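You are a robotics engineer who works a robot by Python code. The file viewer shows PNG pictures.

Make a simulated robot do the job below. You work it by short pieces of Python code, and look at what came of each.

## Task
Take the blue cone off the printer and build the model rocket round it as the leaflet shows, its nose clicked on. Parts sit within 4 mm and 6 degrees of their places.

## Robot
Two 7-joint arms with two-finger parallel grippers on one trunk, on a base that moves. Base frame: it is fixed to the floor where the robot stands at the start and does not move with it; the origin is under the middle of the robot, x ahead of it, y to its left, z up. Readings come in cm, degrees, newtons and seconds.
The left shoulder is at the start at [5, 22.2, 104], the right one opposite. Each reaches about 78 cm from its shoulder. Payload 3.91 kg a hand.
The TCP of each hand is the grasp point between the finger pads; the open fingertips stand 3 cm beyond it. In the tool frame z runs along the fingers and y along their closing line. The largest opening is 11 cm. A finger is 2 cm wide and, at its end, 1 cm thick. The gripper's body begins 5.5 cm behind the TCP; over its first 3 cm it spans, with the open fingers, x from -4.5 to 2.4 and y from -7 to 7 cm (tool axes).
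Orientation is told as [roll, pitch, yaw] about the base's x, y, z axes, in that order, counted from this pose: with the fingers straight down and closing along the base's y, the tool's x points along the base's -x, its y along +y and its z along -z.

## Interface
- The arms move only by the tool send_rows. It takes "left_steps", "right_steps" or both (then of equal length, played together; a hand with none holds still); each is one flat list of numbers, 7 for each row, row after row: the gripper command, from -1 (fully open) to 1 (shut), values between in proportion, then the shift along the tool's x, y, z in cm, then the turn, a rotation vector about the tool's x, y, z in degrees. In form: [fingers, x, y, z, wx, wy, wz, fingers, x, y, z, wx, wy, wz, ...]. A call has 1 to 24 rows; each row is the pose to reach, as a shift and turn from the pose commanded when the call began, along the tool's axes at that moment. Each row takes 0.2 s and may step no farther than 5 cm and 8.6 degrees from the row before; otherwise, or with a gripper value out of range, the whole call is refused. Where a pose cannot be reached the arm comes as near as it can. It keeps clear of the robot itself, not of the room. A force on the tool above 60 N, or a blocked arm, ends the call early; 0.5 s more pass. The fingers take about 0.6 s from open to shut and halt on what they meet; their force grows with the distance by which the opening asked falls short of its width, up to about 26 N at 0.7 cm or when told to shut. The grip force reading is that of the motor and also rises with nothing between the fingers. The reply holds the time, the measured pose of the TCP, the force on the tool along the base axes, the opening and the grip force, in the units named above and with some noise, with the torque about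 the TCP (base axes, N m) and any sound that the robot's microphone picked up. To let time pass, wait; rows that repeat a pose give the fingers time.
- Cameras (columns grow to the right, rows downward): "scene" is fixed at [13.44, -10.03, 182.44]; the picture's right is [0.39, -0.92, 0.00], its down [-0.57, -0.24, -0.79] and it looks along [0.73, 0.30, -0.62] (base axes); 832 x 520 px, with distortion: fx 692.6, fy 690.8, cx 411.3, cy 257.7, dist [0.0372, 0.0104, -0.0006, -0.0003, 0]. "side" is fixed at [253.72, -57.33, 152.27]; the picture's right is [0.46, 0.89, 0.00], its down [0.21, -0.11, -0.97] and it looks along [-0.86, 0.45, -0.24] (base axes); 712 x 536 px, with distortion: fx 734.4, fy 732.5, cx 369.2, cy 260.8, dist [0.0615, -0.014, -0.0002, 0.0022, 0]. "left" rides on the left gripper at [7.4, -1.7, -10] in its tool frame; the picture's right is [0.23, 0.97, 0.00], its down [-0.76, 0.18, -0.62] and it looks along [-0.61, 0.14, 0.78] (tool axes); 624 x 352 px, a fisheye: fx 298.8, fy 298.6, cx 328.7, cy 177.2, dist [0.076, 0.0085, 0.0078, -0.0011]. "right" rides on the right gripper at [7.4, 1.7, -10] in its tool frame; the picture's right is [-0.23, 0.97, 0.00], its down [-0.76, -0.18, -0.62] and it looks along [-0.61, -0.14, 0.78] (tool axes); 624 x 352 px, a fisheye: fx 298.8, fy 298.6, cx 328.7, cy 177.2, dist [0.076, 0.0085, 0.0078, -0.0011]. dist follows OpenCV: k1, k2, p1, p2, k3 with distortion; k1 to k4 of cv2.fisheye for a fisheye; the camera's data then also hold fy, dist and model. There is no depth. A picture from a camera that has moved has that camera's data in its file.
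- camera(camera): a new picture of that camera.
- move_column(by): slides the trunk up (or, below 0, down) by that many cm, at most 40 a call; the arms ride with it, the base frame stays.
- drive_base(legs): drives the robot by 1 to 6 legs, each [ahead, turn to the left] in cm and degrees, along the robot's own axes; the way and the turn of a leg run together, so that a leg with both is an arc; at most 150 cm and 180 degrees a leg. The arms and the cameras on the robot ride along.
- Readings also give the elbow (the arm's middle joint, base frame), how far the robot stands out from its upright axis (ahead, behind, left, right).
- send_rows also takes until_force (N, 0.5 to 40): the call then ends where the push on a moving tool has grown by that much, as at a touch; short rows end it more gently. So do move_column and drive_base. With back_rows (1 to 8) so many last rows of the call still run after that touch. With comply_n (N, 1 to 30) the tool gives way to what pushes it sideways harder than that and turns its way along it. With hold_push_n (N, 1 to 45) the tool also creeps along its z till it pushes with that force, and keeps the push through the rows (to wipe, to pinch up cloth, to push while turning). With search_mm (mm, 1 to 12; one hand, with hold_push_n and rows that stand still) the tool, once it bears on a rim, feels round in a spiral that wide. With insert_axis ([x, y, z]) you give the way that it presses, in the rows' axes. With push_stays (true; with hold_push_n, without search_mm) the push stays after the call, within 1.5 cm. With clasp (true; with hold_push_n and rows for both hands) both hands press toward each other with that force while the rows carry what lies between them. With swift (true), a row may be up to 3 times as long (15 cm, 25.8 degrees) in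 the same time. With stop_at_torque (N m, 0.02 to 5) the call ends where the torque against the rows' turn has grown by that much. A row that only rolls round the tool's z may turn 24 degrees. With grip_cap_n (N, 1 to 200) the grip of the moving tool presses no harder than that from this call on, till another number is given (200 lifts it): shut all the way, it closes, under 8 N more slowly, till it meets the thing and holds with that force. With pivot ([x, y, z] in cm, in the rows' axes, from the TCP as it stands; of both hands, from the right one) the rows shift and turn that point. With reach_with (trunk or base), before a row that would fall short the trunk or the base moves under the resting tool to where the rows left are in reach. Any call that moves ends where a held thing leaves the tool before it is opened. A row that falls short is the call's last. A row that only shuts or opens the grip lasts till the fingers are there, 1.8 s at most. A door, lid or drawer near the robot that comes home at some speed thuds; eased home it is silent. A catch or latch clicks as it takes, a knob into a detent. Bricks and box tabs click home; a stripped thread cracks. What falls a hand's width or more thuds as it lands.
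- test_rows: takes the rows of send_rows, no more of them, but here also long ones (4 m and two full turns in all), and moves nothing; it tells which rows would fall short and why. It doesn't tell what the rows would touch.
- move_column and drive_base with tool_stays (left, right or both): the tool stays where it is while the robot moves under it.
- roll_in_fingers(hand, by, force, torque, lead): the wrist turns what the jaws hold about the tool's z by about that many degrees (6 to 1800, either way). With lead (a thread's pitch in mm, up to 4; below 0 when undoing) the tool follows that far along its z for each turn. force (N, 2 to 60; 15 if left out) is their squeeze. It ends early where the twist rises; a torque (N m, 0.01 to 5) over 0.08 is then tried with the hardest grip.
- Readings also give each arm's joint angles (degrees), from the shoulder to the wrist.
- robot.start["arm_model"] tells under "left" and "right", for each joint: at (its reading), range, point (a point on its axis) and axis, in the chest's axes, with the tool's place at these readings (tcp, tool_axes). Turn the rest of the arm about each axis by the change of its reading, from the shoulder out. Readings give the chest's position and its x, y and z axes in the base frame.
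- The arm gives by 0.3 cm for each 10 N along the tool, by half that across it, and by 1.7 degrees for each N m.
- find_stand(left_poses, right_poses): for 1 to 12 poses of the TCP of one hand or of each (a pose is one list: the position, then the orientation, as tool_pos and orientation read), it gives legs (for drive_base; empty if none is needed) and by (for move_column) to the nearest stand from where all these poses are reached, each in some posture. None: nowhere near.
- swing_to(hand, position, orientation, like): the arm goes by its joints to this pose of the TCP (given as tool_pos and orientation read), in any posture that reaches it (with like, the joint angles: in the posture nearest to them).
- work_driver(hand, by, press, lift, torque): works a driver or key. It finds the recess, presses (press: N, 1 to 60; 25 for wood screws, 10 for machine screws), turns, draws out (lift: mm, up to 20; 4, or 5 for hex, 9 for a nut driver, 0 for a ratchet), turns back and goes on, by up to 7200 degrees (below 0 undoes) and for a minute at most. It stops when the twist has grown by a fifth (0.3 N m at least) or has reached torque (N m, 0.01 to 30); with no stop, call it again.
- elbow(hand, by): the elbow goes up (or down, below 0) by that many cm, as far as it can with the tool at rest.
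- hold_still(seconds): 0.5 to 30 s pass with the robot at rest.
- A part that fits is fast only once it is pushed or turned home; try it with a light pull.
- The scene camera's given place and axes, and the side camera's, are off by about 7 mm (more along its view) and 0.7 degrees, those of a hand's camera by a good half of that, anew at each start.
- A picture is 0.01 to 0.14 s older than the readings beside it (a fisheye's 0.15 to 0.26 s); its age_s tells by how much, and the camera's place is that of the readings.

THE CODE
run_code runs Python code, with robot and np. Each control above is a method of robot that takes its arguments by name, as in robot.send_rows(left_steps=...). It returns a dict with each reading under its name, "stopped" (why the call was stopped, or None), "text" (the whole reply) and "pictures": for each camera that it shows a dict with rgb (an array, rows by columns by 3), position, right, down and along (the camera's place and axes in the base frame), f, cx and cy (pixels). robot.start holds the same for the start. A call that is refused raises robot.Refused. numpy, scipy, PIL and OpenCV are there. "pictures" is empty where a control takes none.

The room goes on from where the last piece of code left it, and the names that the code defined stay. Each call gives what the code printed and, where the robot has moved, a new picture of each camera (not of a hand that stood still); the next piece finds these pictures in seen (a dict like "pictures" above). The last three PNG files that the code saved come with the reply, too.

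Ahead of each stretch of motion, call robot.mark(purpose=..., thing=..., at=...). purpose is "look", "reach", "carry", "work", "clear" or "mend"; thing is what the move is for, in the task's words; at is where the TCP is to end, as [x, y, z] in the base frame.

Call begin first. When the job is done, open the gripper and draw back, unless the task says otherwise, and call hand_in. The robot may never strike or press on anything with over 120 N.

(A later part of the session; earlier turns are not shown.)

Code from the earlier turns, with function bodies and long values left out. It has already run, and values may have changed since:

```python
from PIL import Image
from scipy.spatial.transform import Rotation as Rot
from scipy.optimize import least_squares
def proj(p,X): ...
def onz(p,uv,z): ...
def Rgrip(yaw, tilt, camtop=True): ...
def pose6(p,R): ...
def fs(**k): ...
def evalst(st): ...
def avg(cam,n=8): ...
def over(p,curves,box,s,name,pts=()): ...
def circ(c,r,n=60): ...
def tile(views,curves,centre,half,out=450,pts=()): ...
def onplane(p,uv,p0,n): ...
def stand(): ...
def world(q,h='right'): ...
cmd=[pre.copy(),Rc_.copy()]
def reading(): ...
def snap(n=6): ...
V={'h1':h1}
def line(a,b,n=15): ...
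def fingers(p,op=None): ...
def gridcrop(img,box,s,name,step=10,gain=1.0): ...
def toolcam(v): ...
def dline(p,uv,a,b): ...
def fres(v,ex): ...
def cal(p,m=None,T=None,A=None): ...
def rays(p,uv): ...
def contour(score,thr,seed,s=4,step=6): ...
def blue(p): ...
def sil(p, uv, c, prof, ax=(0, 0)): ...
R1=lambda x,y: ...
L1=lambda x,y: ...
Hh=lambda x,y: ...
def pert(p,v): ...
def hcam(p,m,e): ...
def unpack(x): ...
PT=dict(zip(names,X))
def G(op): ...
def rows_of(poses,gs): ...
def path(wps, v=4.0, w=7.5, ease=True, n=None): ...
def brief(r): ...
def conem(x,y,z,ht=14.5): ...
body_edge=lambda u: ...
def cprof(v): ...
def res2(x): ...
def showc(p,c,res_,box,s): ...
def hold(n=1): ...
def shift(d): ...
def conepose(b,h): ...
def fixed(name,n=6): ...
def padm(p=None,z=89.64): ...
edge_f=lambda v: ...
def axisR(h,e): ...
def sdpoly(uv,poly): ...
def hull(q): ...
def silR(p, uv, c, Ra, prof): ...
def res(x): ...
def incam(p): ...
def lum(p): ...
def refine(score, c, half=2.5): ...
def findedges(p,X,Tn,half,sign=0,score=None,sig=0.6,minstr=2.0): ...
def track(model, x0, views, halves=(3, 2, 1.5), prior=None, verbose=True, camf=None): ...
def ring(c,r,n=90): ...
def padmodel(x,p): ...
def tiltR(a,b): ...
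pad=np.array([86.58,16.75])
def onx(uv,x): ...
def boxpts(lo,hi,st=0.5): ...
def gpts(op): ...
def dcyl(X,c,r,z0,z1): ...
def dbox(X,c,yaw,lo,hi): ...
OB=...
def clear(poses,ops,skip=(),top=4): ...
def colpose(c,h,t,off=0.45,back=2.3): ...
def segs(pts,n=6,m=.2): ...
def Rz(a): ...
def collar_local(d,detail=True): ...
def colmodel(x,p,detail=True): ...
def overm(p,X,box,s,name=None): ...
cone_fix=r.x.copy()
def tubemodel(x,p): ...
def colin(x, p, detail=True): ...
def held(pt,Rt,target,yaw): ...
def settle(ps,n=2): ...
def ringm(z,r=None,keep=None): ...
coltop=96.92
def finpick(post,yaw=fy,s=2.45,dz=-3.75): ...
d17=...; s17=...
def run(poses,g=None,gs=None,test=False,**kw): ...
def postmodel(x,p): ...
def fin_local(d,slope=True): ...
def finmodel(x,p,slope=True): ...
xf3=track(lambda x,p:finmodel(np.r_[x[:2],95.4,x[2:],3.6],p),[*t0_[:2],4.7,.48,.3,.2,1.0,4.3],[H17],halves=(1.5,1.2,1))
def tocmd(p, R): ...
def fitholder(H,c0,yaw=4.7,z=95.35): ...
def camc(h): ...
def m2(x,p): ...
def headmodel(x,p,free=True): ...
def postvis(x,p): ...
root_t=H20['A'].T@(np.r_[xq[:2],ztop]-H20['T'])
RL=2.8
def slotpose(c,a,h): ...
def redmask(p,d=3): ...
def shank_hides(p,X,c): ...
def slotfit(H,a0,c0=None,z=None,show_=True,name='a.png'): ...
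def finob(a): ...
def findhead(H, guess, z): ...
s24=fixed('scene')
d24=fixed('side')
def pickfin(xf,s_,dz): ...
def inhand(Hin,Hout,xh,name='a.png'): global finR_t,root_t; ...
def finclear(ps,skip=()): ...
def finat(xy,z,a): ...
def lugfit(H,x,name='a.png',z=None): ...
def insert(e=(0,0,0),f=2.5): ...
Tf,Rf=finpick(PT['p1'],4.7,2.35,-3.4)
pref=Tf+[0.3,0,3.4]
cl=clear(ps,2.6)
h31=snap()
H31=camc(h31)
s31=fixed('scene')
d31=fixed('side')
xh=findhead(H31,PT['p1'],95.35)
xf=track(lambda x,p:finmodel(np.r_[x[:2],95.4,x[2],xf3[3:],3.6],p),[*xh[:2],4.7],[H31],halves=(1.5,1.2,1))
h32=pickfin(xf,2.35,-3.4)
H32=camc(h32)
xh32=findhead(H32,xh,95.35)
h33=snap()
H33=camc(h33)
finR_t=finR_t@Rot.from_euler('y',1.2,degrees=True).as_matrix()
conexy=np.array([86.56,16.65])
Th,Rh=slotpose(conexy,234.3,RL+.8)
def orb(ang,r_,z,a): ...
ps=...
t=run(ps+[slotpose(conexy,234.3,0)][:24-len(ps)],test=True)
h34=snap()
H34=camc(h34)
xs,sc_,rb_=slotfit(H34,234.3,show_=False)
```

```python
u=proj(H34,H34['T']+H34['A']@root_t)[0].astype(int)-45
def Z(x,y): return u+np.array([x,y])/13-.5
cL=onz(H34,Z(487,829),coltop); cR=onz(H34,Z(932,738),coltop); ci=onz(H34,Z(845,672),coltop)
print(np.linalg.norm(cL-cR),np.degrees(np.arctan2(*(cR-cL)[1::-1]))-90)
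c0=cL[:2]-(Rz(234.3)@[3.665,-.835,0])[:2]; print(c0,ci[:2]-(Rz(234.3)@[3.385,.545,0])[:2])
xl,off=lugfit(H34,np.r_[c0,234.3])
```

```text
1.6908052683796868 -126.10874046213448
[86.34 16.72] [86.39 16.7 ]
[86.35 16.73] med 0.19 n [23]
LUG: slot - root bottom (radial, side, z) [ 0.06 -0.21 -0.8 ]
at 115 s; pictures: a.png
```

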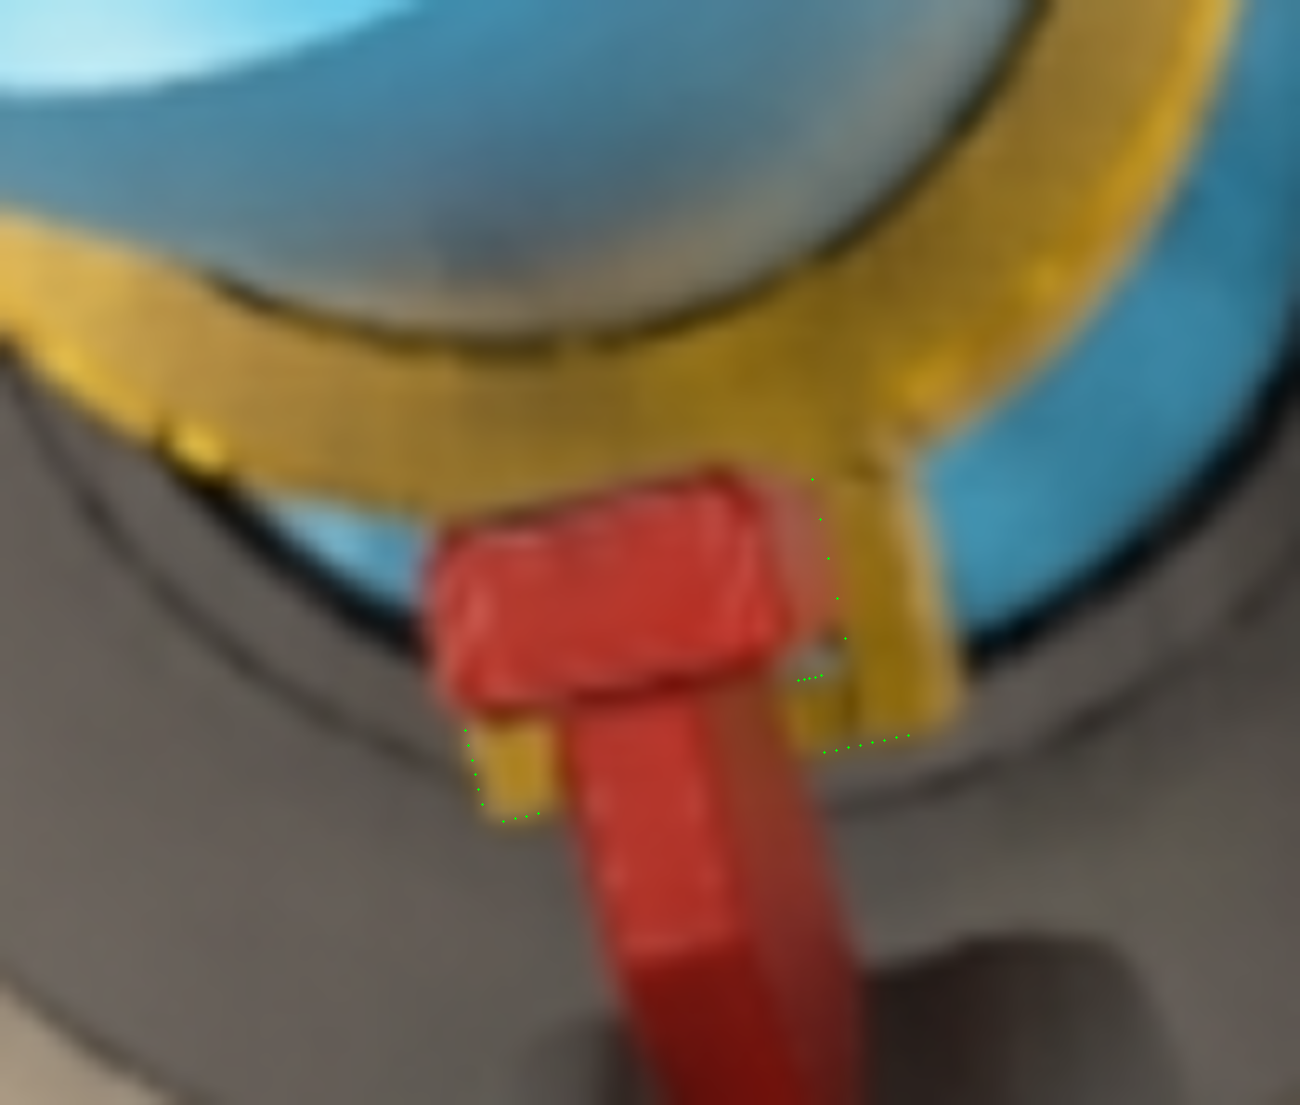

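```python
d=Rz(xl[2])@[0.055,-0.185,-0.47]
r=run(settle([shift(d*.6),shift(d)]))
h35=snap(); V['h35']=h35; H35=camc(h35)
xl,off=lugfit(H35,xl)
```

```text
t: 115.4
right_tool_pos: [82.78, 11.48, 99.34]
right_orientation: [0.0, 21.0, -125.3]
right_wrist_force: [-0.1, -0.8, 1.2]
right_mean force: [-0.26, 0.22, 0.94]
right_torque: [0.02, -0.01, -0.01]
right_opening: 0.32
right_grip_force: 26.1
right_joint angles: [92.0, 34.9, -93.9, 103.2, -103.5, 102.3, 136.2]
right_elbow: [107.2, 10.03, 118.65]
right joints allow a turn about the tool's z of: [40.0, -310.0]
chest position: [93.04, -36.47, 117.9]
err [ 0.11 -0.02 -0.16] [ 0.16 -0.12  0.4 ]
[86.43 16.64] med 0.24 n [28]
LUG: slot - root bottom (radial, side, z) [ 0.03  0.08 -0.33]
at 115 s; pictures: scene, right, side, a.png
```

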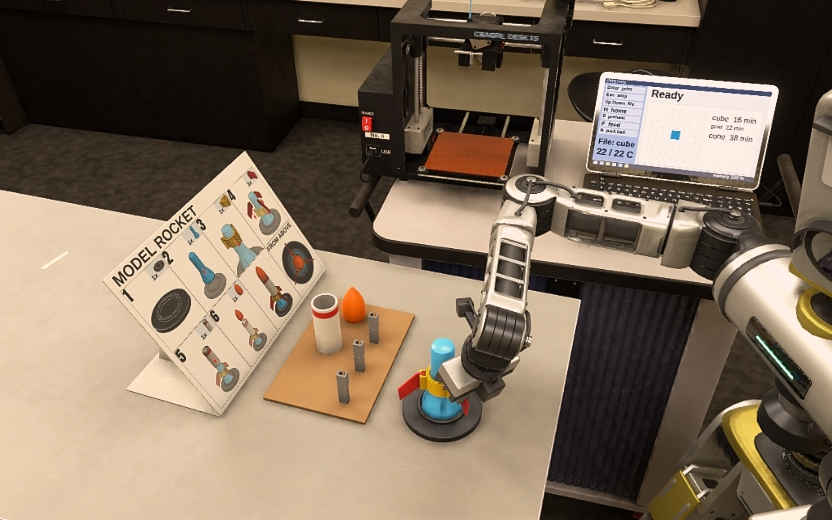

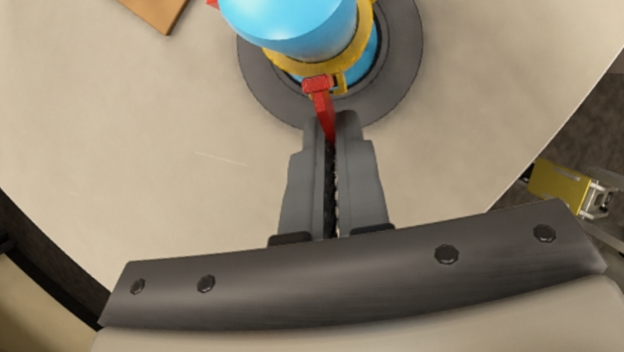

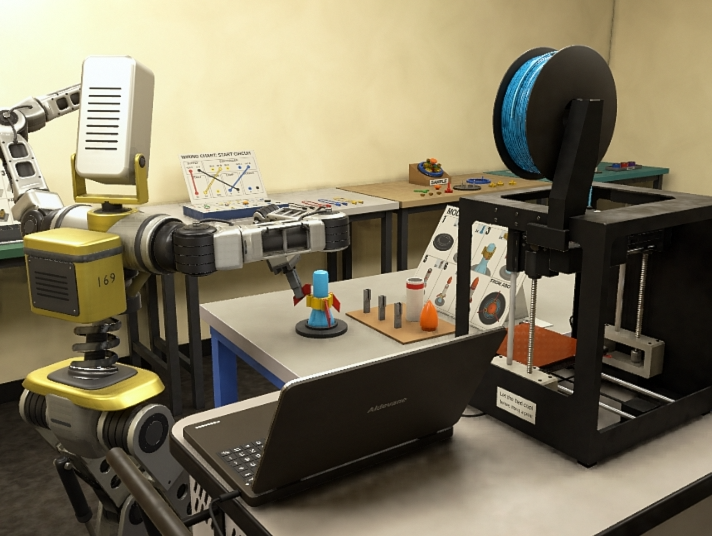

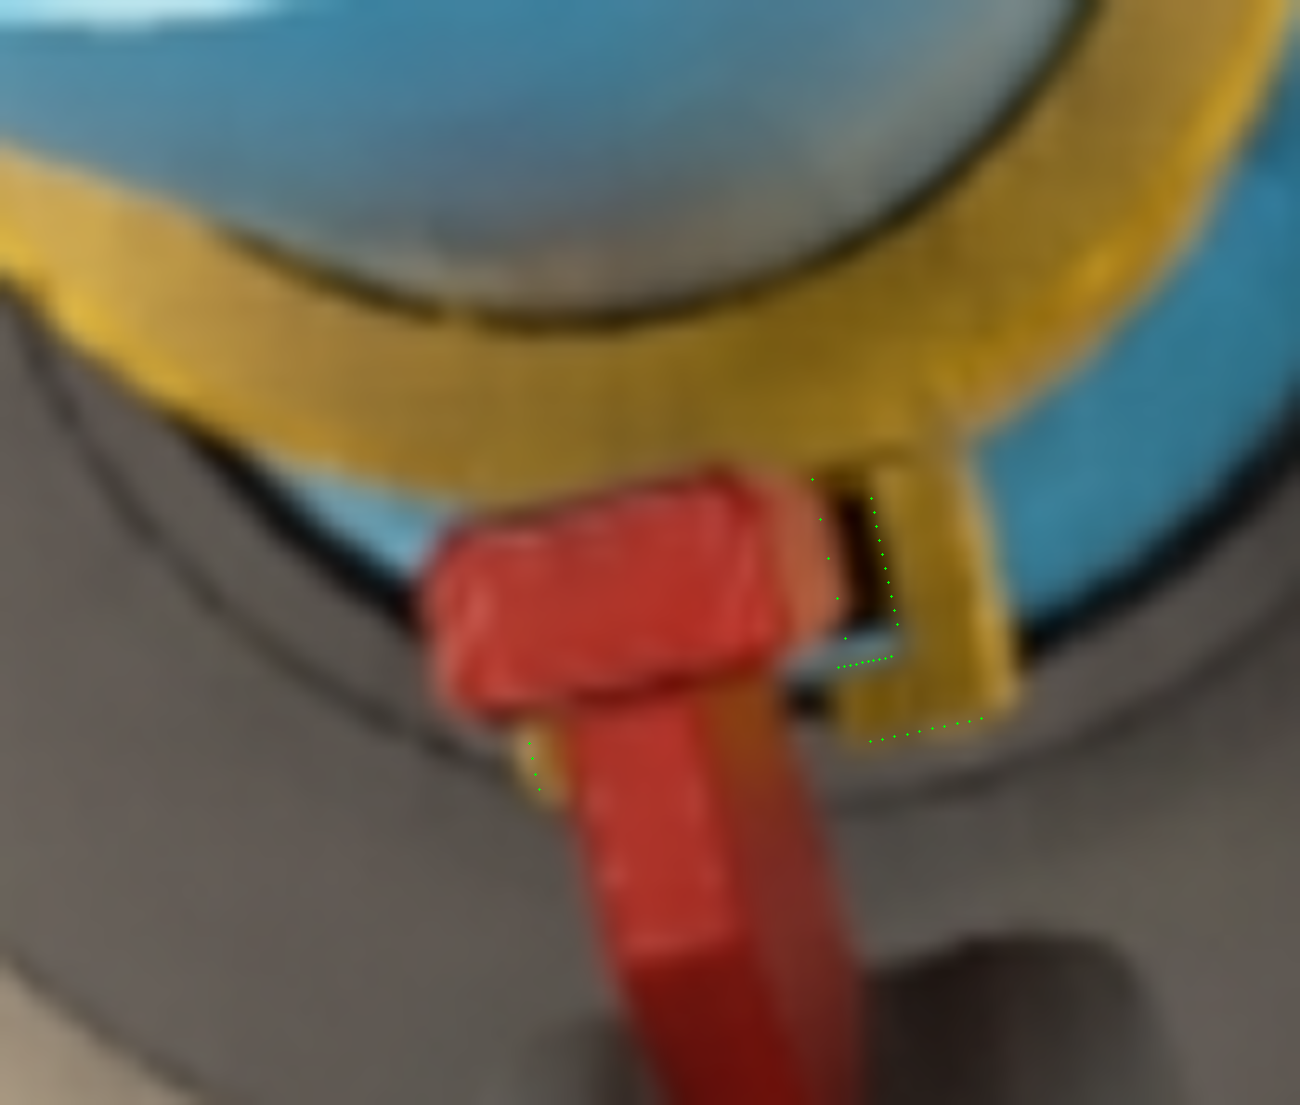

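```python
d=Rz(xl[2])@[0.015,0.06,0.14]
r=run(settle([shift([0,0,.14]),shift(d)]))
h36=snap(); V['h36']=h36; H36=camc(h36)
xl,off=lugfit(H36,xl)
```

```text
t: 116.3
right_tool_pos: [82.85, 11.48, 99.53]
right_orientation: [0.1, 21.0, -125.3]
right_wrist_force: [-0.4, -0.5, 0.0]
right_mean force: [-0.19, -0.1, -0.17]
right_torque: [0.04, 0.0, -0.02]
right_opening: 0.32
right_grip_force: 25.7
right_joint angles: [92.1, 35.1, -93.8, 103.4, -103.3, 102.4, 136.1]
right_elbow: [107.28, 9.77, 118.71]
right joints allow a turn about the tool's z of: [40.0, -310.0]
chest position: [93.04, -36.45, 117.89]
err [ 0.14  0.02 -0.11] [ 0.11 -0.19  0.36]
[86.36 16.59] med 0.25 n [32]
LUG: slot - root bottom (radial, side, z) [ 0.1  -0.   -0.47]
at 116 s; pictures: scene, side, a.png
```

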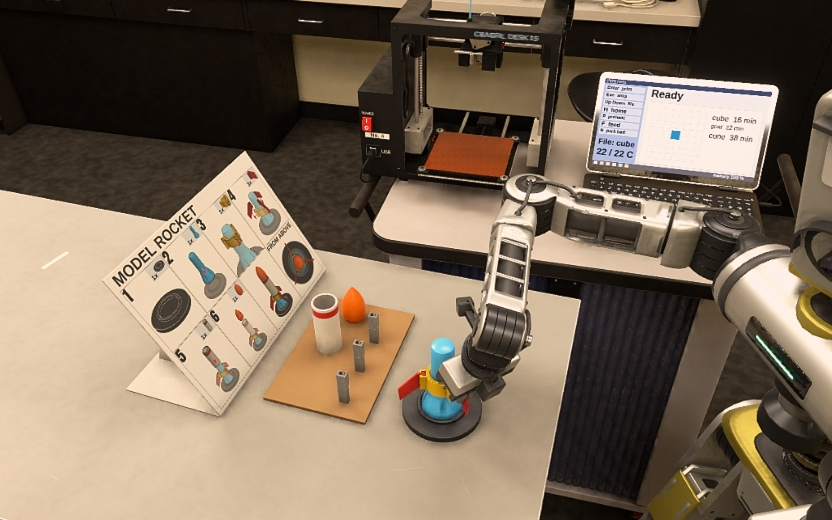

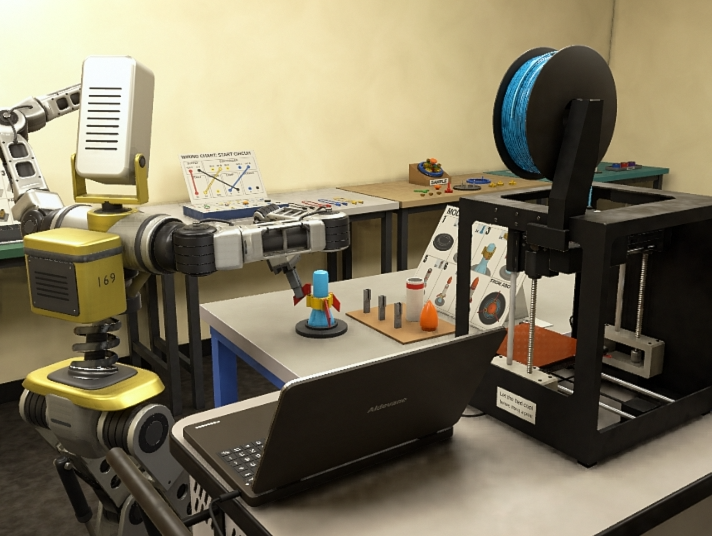

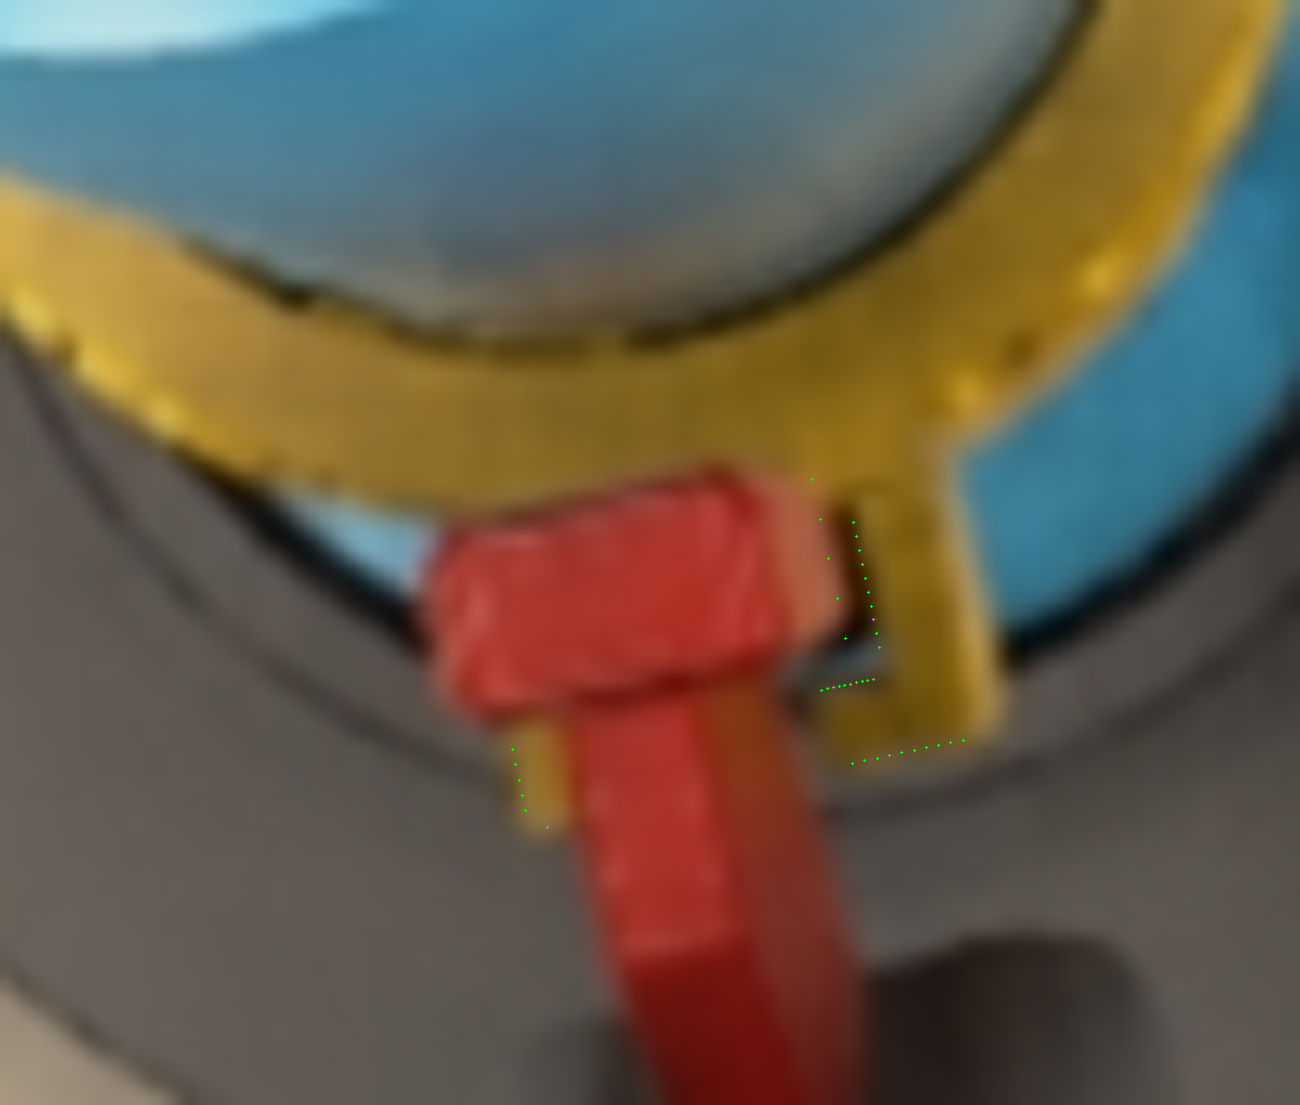

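```python
h37=insert(Rz(xl[2])@[0.025,0.01,0])
s37=fixed('scene'); d37=fixed('side'); Image.fromarray(tile([s37,d37],[],(*pad,95),10,out=600)).save('b.png')
```

```text
t: 120.1
right_tool_pos: [82.76, 11.44, 96.45]
right_orientation: [0.1, 21.0, -125.3]
right_wrist_force: [0.2, 0.0, 0.5]
right_torque: [0.01, 0.02, 0.0]
right_opening: 0.32
right_grip_force: 25.9
right_joint angles: [88.8, 34.7, -95.6, 102.8, -106.6, 99.6, 137.0]
right_elbow: [107.25, 10.0, 117.36]
right joints allow a turn about the tool's z of: [40.0, -310.0]
chest position: [93.04, -36.45, 117.89]
stopped in row 16 (right hand): the force on the tool changed by as much as was asked; the commanded pose now lies on the row's line, as far along as the tool got
went 3.0799999999999983
at 120 s; pictures: scene, right, side, a.png, b.png
```

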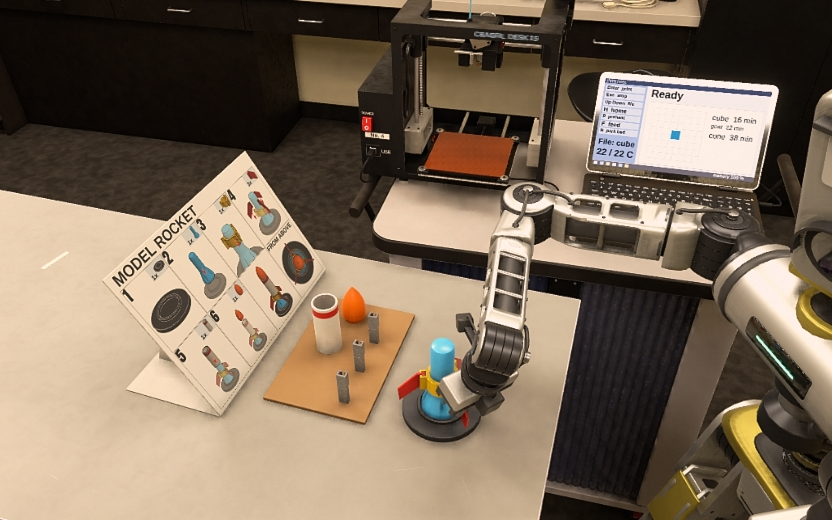

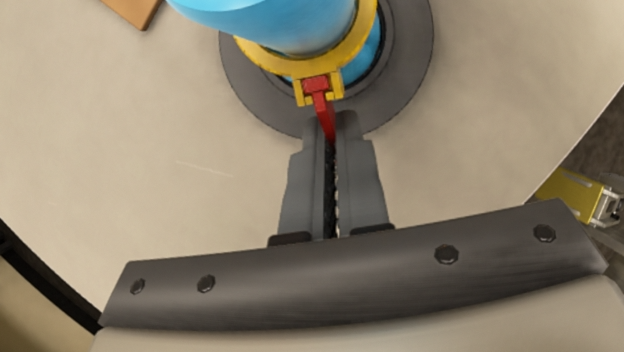

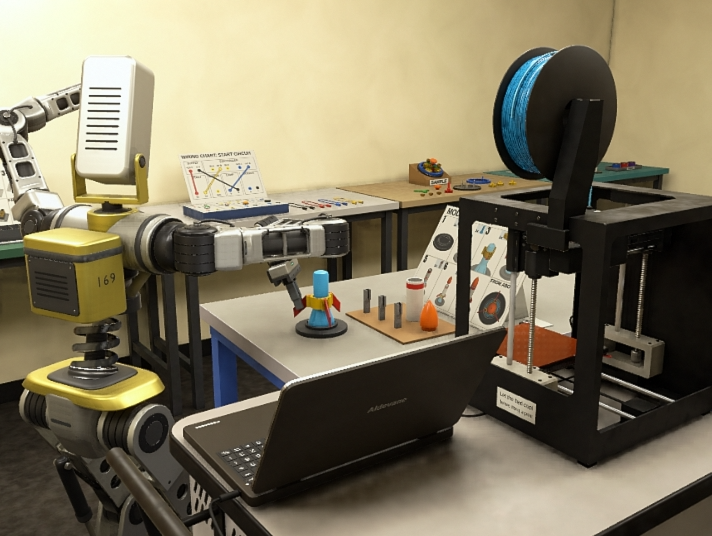

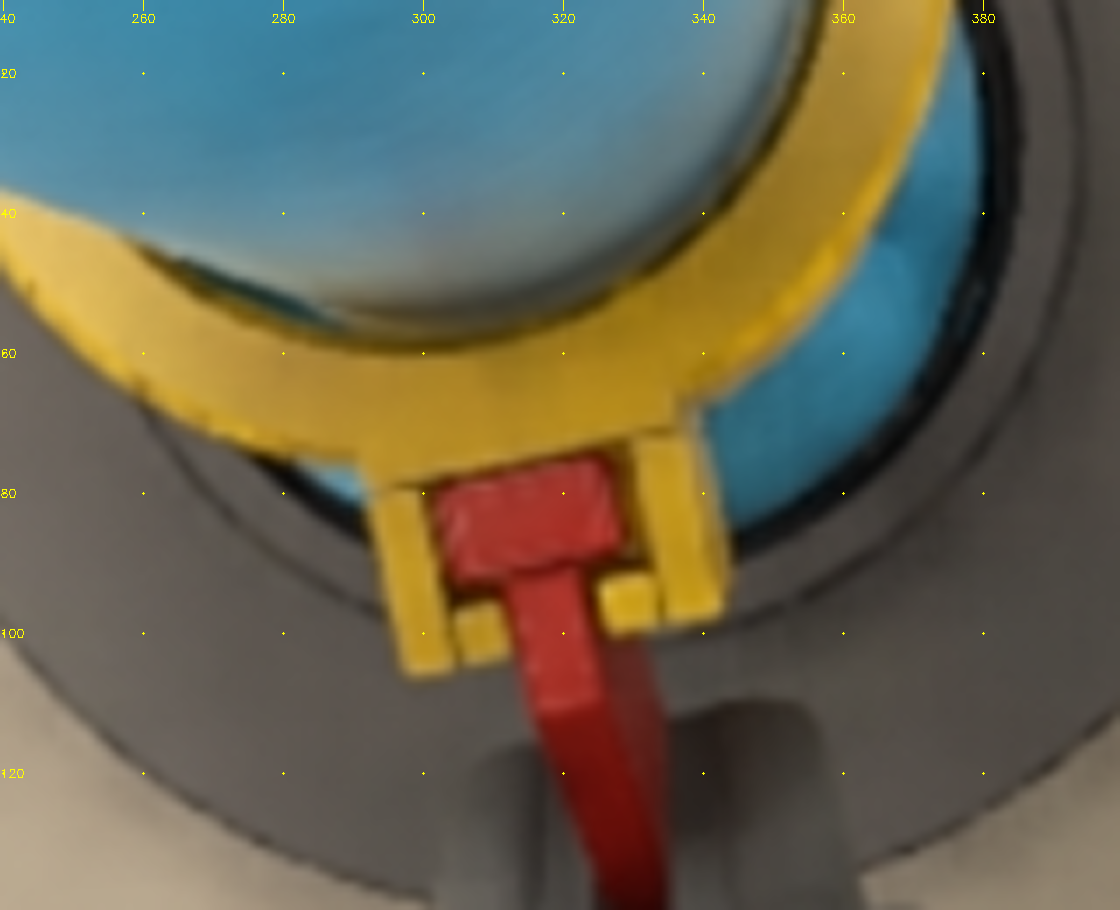

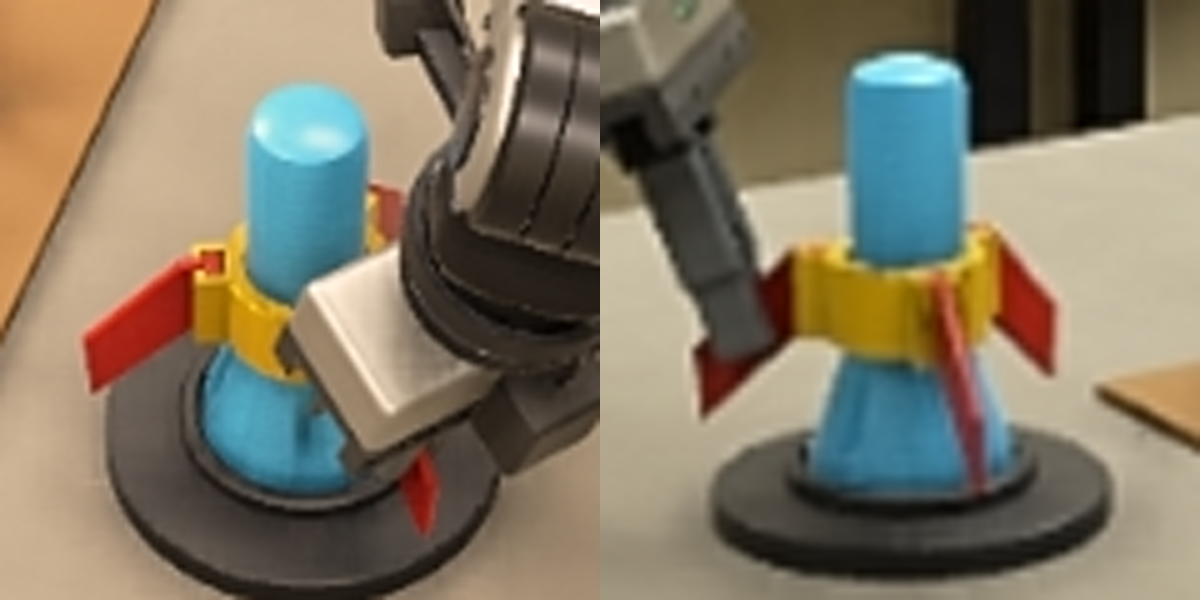

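```python
OB['finC']=finob(234.3)
Rt=Rgrip(150,45); gt=np.r_[PT['tube'][:2],97.0]; Tt=gt-0.3*Rt[:,2]; pret=Tt-6.5*Rt[:,2]+[0,0,.5]
ps=path([(cmd[0]-3.5*cmd[1][:,2]+[0,0,1.5],cmd[1]),([86.5,9.5,106.5],Rgrip(80,27)),([95,20,107.5],Rgrip(120,37)),([98,33,105],Rgrip(145,44)),(pret,Rt)],v=3.6,w=8)
ops=np.where(np.arange(len(ps))<6,2.6,7.0)
cl=clear(ps,ops); print(len(ps),cl,clear([(Tt,Rt)],7.0)); t=run(ps+[(Tt,Rt)],test=True)
assert cl[0][0]>0.6 and 'every row' in t['text']
robot.mark(purpose='clear',thing='red fin',at=[float(v) for v in ps[1][0]])
r=run(hold(1),gs=[G(2.6)])
robot.mark(purpose='reach',thing='white tube',at=[float(v) for v in Tt])
r=run(settle(ps),gs=[G(o) for o in list(ops)+[7,7]])
h38=snap(); V['h38']=h38; H38=camc(h38); s38=fixed('scene'); d38=fixed('side')
over(H38,[circ((*PT['tube'][:2],99.65),2.35),circ((*PT['tube'][:2],99.65),1.97),circ((*PT['tube'][:2],88.46),2.35)],np.array([200,0,480,240]),4,'a.png')
Image.fromarray(tile([s38,d38],[],(*pad,95),10,out=700)).save('b.png')
```

```text
17 [(0.92, ('fR', 'finC'), 0), (0.99, ('fL', 'cone'), 8), (1.28, ('fL', 'finC'), 0), (1.34, ('fR', 'lug234'), 0)] [(1.08, ('fL', 'tube'), 0), (1.08, ('fR', 'tube'), 0), (1.53, ('block', 'nose'), 0), (2.16, ('body', 'tube'), 0)]
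18 every row is in reach
t: 120.6
right_tool_pos: [82.76, 11.44, 96.45]
right_orientation: [0.1, 21.0, -125.3]
right_wrist_force: [-0.6, 0.8, -0.5]
right_mean force: [-0.28, -0.01, 0.07]
right_torque: [0.0, 0.03, -0.01]
right_opening: 2.6
right_grip_force: 0.0
right_joint angles: [88.8, 34.7, -95.6, 102.9, -106.6, 99.6, 137.0]
right_elbow: [107.25, 10.0, 117.36]
right joints allow a turn about the tool's z of: [40.0, -310.0]
chest position: [93.04, -36.45, 117.89]
err [0.06 0.01 0.  ] [ 0.11 -0.19  0.36]
t: 124.7
right_tool_pos: [96.56, 38.85, 102.53]
right_orientation: [0.2, 44.9, -29.9]
right_wrist_force: [1.0, 1.1, 1.1]
right_mean force: [0.03, 0.16, -0.78]
right_torque: [0.01, -0.03, 0.01]
right_opening: 6.98
right_grip_force: 0.0
right_joint angles: [90.2, 63.9, -94.9, 62.8, -61.6, 47.3, -38.6]
right_elbow: [121.88, 6.87, 117.96]
right joints allow a turn about the tool's z of: [230.0, -130.0]
chest position: [93.06, -36.38, 118.06]
err [-0.01 -0.03  0.22] [ 0.07 -0.16 -0.04]
at 125 s; pictures: scene, right, side, a.png, b.png
```

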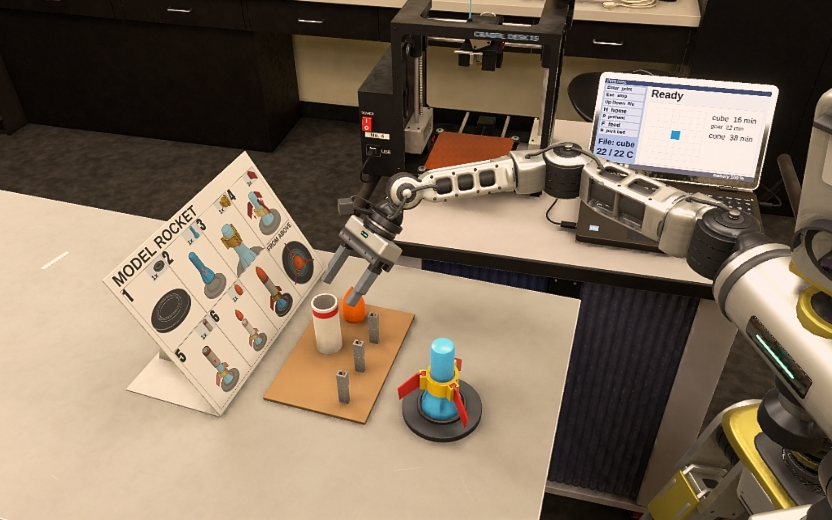

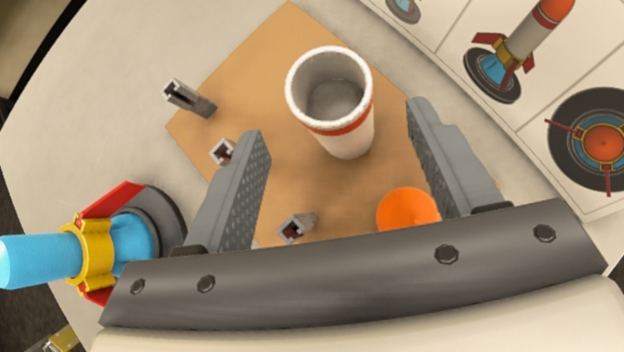

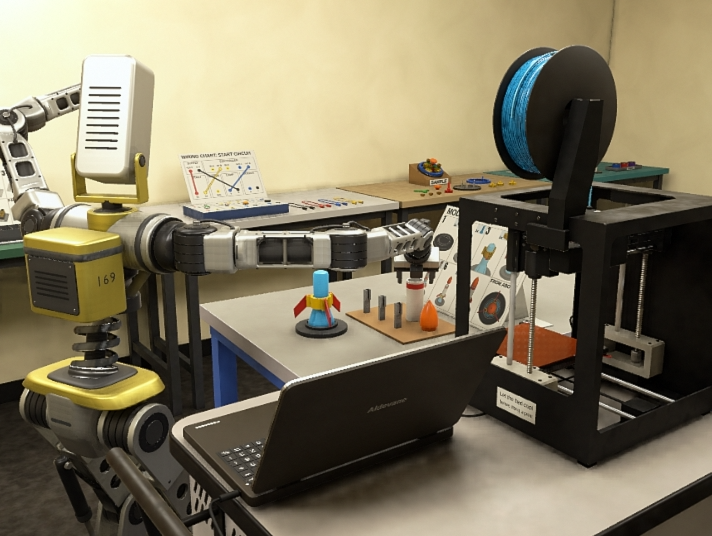

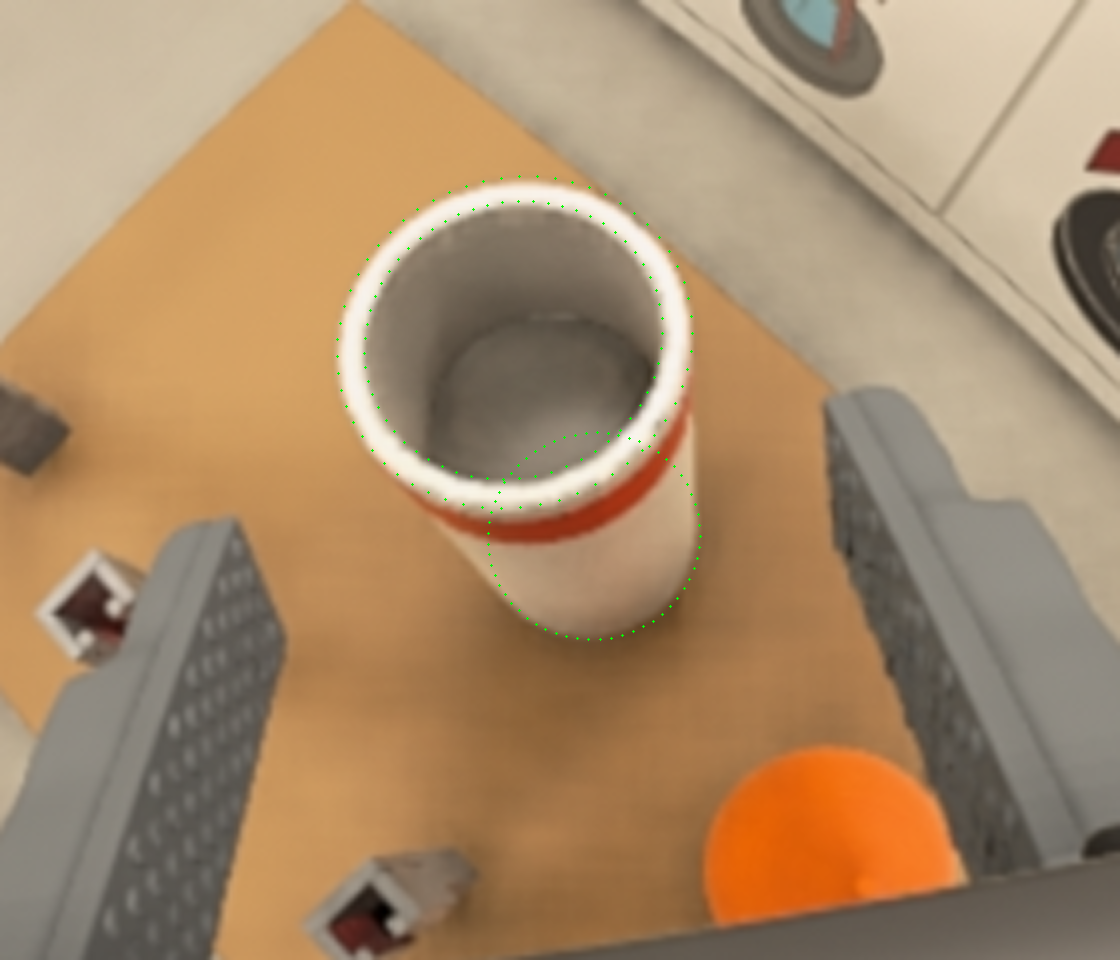

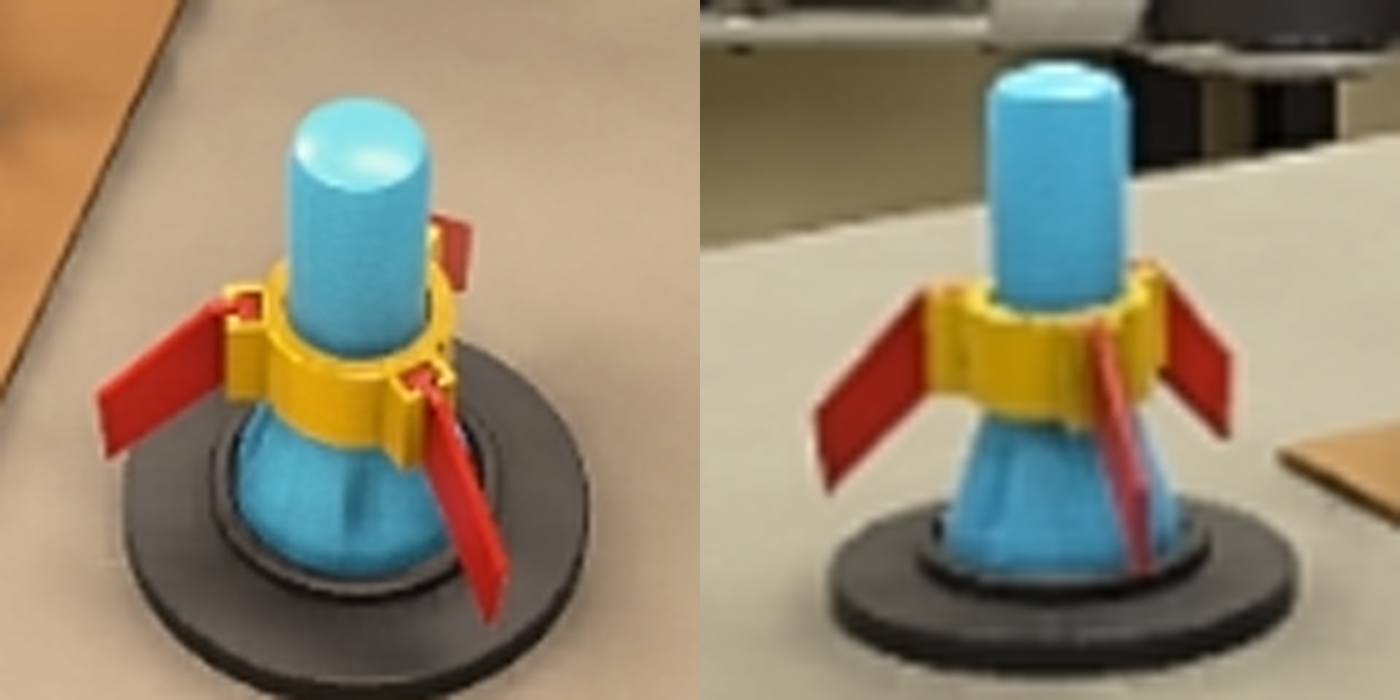

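```python
def tubem(x,p):
    a=ring(x[:3],x[3],90);b=ring(x[:3],x[4],90); v=p['position'][:2]-x[:2]; v=np.r_[v/np.linalg.norm(v),0]
    return np.r_[a[0],b[0]],np.r_[a[1],b[1]],np.r_[a[2]@v<0.2,np.ones(90,bool)]
xt=track(lambda x,p:tubem(np.r_[x[:2],99.65,x[2:]],p),[*PT['tube'][:2],2.33,1.97],[H38],halves=(2.5,1.5))
xb=track(ringm(88.46,2.33,lambda u:u[:,1]>140),xt[:2],[H38],halves=(2.5,1.5))
def conefit(s,d):
    ca=refine(blue(s),contour(blue(s),25,(441,355)),1.5); ca=ca[ca[:,1]<364]
    cd_=refine(blue(d),contour(blue(d),30,(321,283)),1.5); cd_=cd_[(cd_[:,1]>277)&(cd_[:,1]<290)]
    r=least_squares(lambda x:np.concatenate([silR(p,c,np.r_[x,cone_fix[2]],np.eye(3),cprof(cone_fix[3:])) for p,c in ((s,ca),(d,cd_))]),cone_fix[:2],loss='soft_l1'); return r.x
print('cone',conefit(s17,d17),conefit(s24,d24),conefit(s31,d31),conefit(s38,d38))
gt=np.r_[xt[:2],97.0]; Tt=gt-0.3*Rt[:,2]
r=run(settle(path([(Tt,Rt)],v=1.8),1),g=G(6.0))
h39=snap(); V['h39']=h39
r=run(hold(2),gs=[1.0,1.0])
h40=snap(); V['h40']=h40; H40=camc(h40)
xt2=track(lambda x,p:tubem(np.r_[x,xt[2:]],p),[*xt[:2],99.65],[H40],halves=(6,3,1.5))
over(H40,[tubem(np.r_[xt2,xt[2:]],H40)[0],circ((*xt2[:2],88.46),2.33)],np.array([200,20,480,260]),4,'a.png')
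```

```text
[92.46 41.24  2.32  1.97] med 0.11 n [140]
[92.3  41.23] med 0.13 n [35]
cone [86.59 16.74] [86.51 16.76] [86.52 16.72] [86.53 16.79]
t: 126.1
right_tool_pos: [92.57, 41.18, 97.37]
right_orientation: [0.2, 44.9, -29.7]
right_wrist_force: [0.2, 0.7, 0.7]
right_torque: [0.04, -0.01, 0.03]
right_opening: 5.99
right_grip_force: 0.0
right_joint angles: [82.4, 52.9, -92.4, 49.0, -57.1, 44.2, -45.8]
right_elbow: [116.78, 8.66, 115.34]
right joints allow a turn about the tool's z of: [240.0, -130.0]
chest position: [93.06, -36.38, 118.06]
err [-0.07  0.05  0.16] [ 0.07 -0.16  0.16]
t: 126.8
right_tool_pos: [92.57, 41.18, 97.36]
right_orientation: [0.2, 44.9, -29.6]
right_wrist_force: [-0.2, 0.1, -0.8]
right_mean force: [0.09, 0.21, -0.21]
right_torque: [0.0, 0.03, 0.02]
right_opening: 4.62
right_grip_force: 25.7
right_joint angles: [82.4, 52.9, -92.4, 49.0, -57.1, 44.2, -45.8]
right_elbow: [116.78, 8.66, 115.34]
right joints allow a turn about the tool's z of: [240.0, -130.0]
chest position: [93.06, -36.38, 118.06]
err [-0.07  0.05  0.15] [ 0.07 -0.16  0.26]
[92.39 41.29 99.63] med 0.1 n [140]
at 127 s; pictures: scene, right, side, a.png
```

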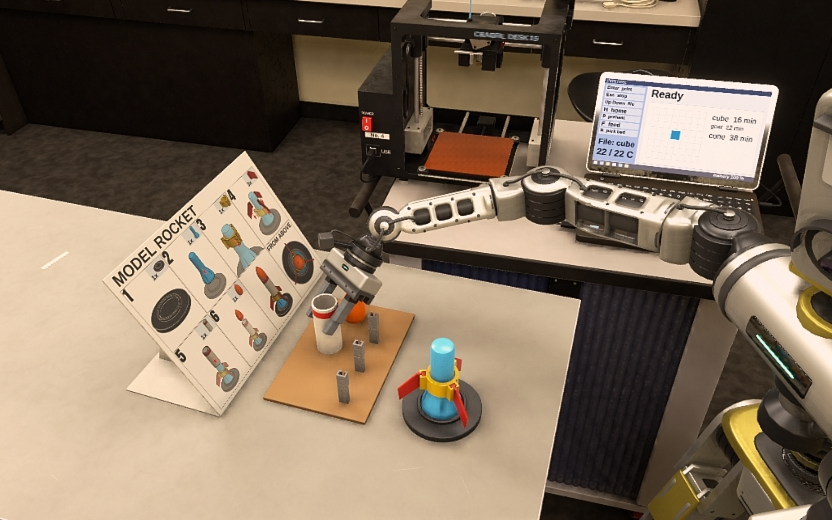

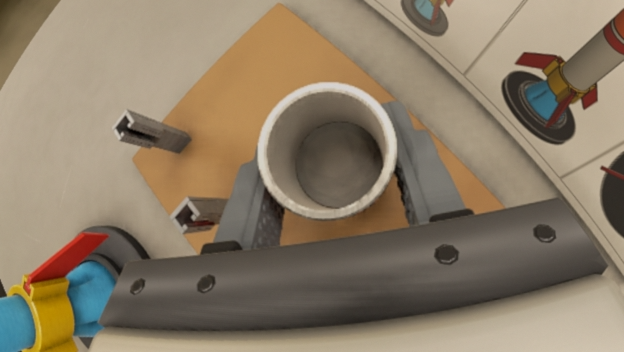

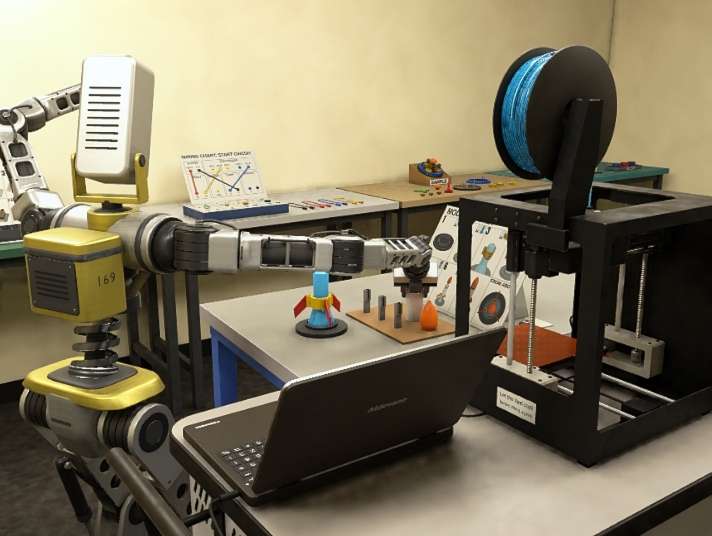

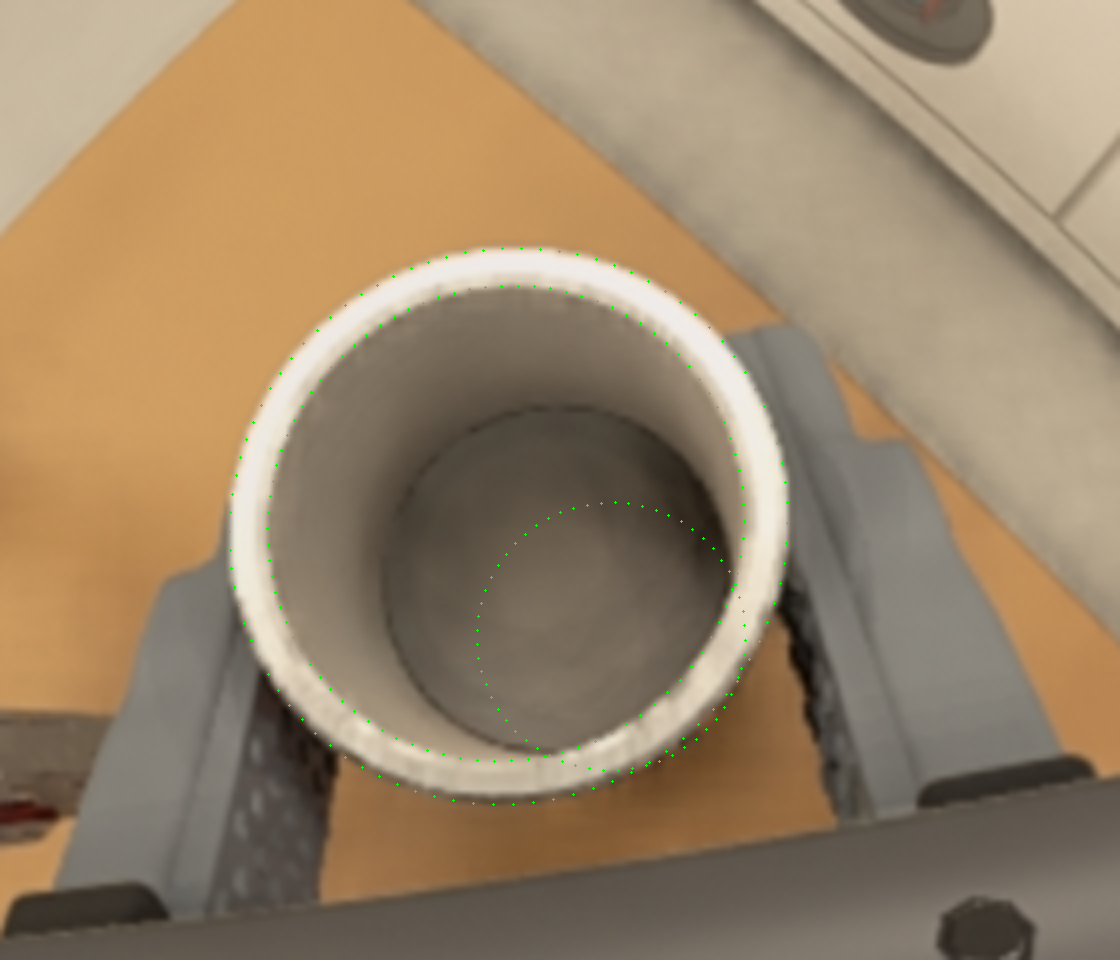

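```python
OB.pop('tube')
tube_t=H40['A'].T@(xt2-H40['T']); tubeR_t=H40['A'].T@np.eye(3); TL=99.63-88.46; print(tube_t)
def tubeat(xy,zb,yaw): return held(tube_t,tubeR_t,np.r_[xy,zb+TL],yaw)
conexy=np.array([86.53,16.66])
Th,Rh=tubeat(conexy,103.5+.8,22)
ps=path([shift([0,0,4]),tubeat([92,39.5],99,3),tubeat([89.5,28],104.8,13),(Th,Rh)],v=2.2,w=5)
print(len(ps),[(round(float((p+R@tube_t)[1]),1),round(float((p+R@tube_t)[2]-TL),1)) for p,R in ps],clear(ps,4.6))
t=run(ps+[tubeat(conexy,100,22),tubeat(conexy,96.9,22)],test=True)
assert 'every row' in t['text']
robot.mark(purpose='carry',thing='white tube',at=[float(v) for v in tubeat(conexy,96.9,22)[0]])
r=run(settle(ps))
h41=snap(); V['h41']=h41; H41=camc(h41); s41=fixed('scene',10); d41=fixed('side',10)
tp=H41['T']+H41['A']@tube_t
xt3=track(lambda x,p:tubem(np.r_[x,xt[2:]],p),tp,[H41],halves=(3,1.5)); print(tp)
Image.fromarray(tile([s41,d41],[circ(tp-[0,0,TL],2.33),circ(tp,2.33)],(*pad,106),11,out=800)).save('b.png')
```

```text
[ 1.92  0.01 -1.5 ]
18 [(41.3, 89.5), (41.3, 91.7), (41.2, 93.8), (40.8, 95.9), (40.1, 97.9), (39.0, 99.7), (37.4, 101.2), (35.7, 102.4), (33.8, 103.3), (31.9, 104.1), (29.8, 104.6), (27.7, 104.8), (25.7, 104.8), (23.6, 104.8), (21.5, 104.7), (19.4, 104.6), (17.4, 104.4), (16.7, 104.3)] [(2.51, ('block', 'nose'), 0), (3.9, ('block', 'p3'), 0), (3.96, ('body', 'nose'), 0), (4.19, ('fL', 'p2'), 0)]
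20 every row is in reach
t: 130.9
right_tool_pos: [86.94, 16.64, 113.09]
right_orientation: [0.0, 44.8, -7.7]
right_wrist_force: [0.2, -1.1, -0.3]
right_mean force: [0.39, 0.0, -0.38]
right_torque: [-0.02, 0.02, 0.04]
right_opening: 4.62
right_grip_force: 26.7
right_joint angles: [110.7, 73.3, -97.3, 110.6, -71.0, 55.6, -12.7]
right_elbow: [126.36, 3.98, 121.5]
right joints allow a turn about the tool's z of: [190.0, -160.0]
chest position: [92.98, -36.36, 118.09]
err [0.12 0.04 0.04] [-0.03 -0.2   0.3 ]
[ 86.53  16.66 115.46] med 0.1 n [139]
[ 86.53  16.66 115.47]
at 131 s; pictures: scene, right, side, b.png
```

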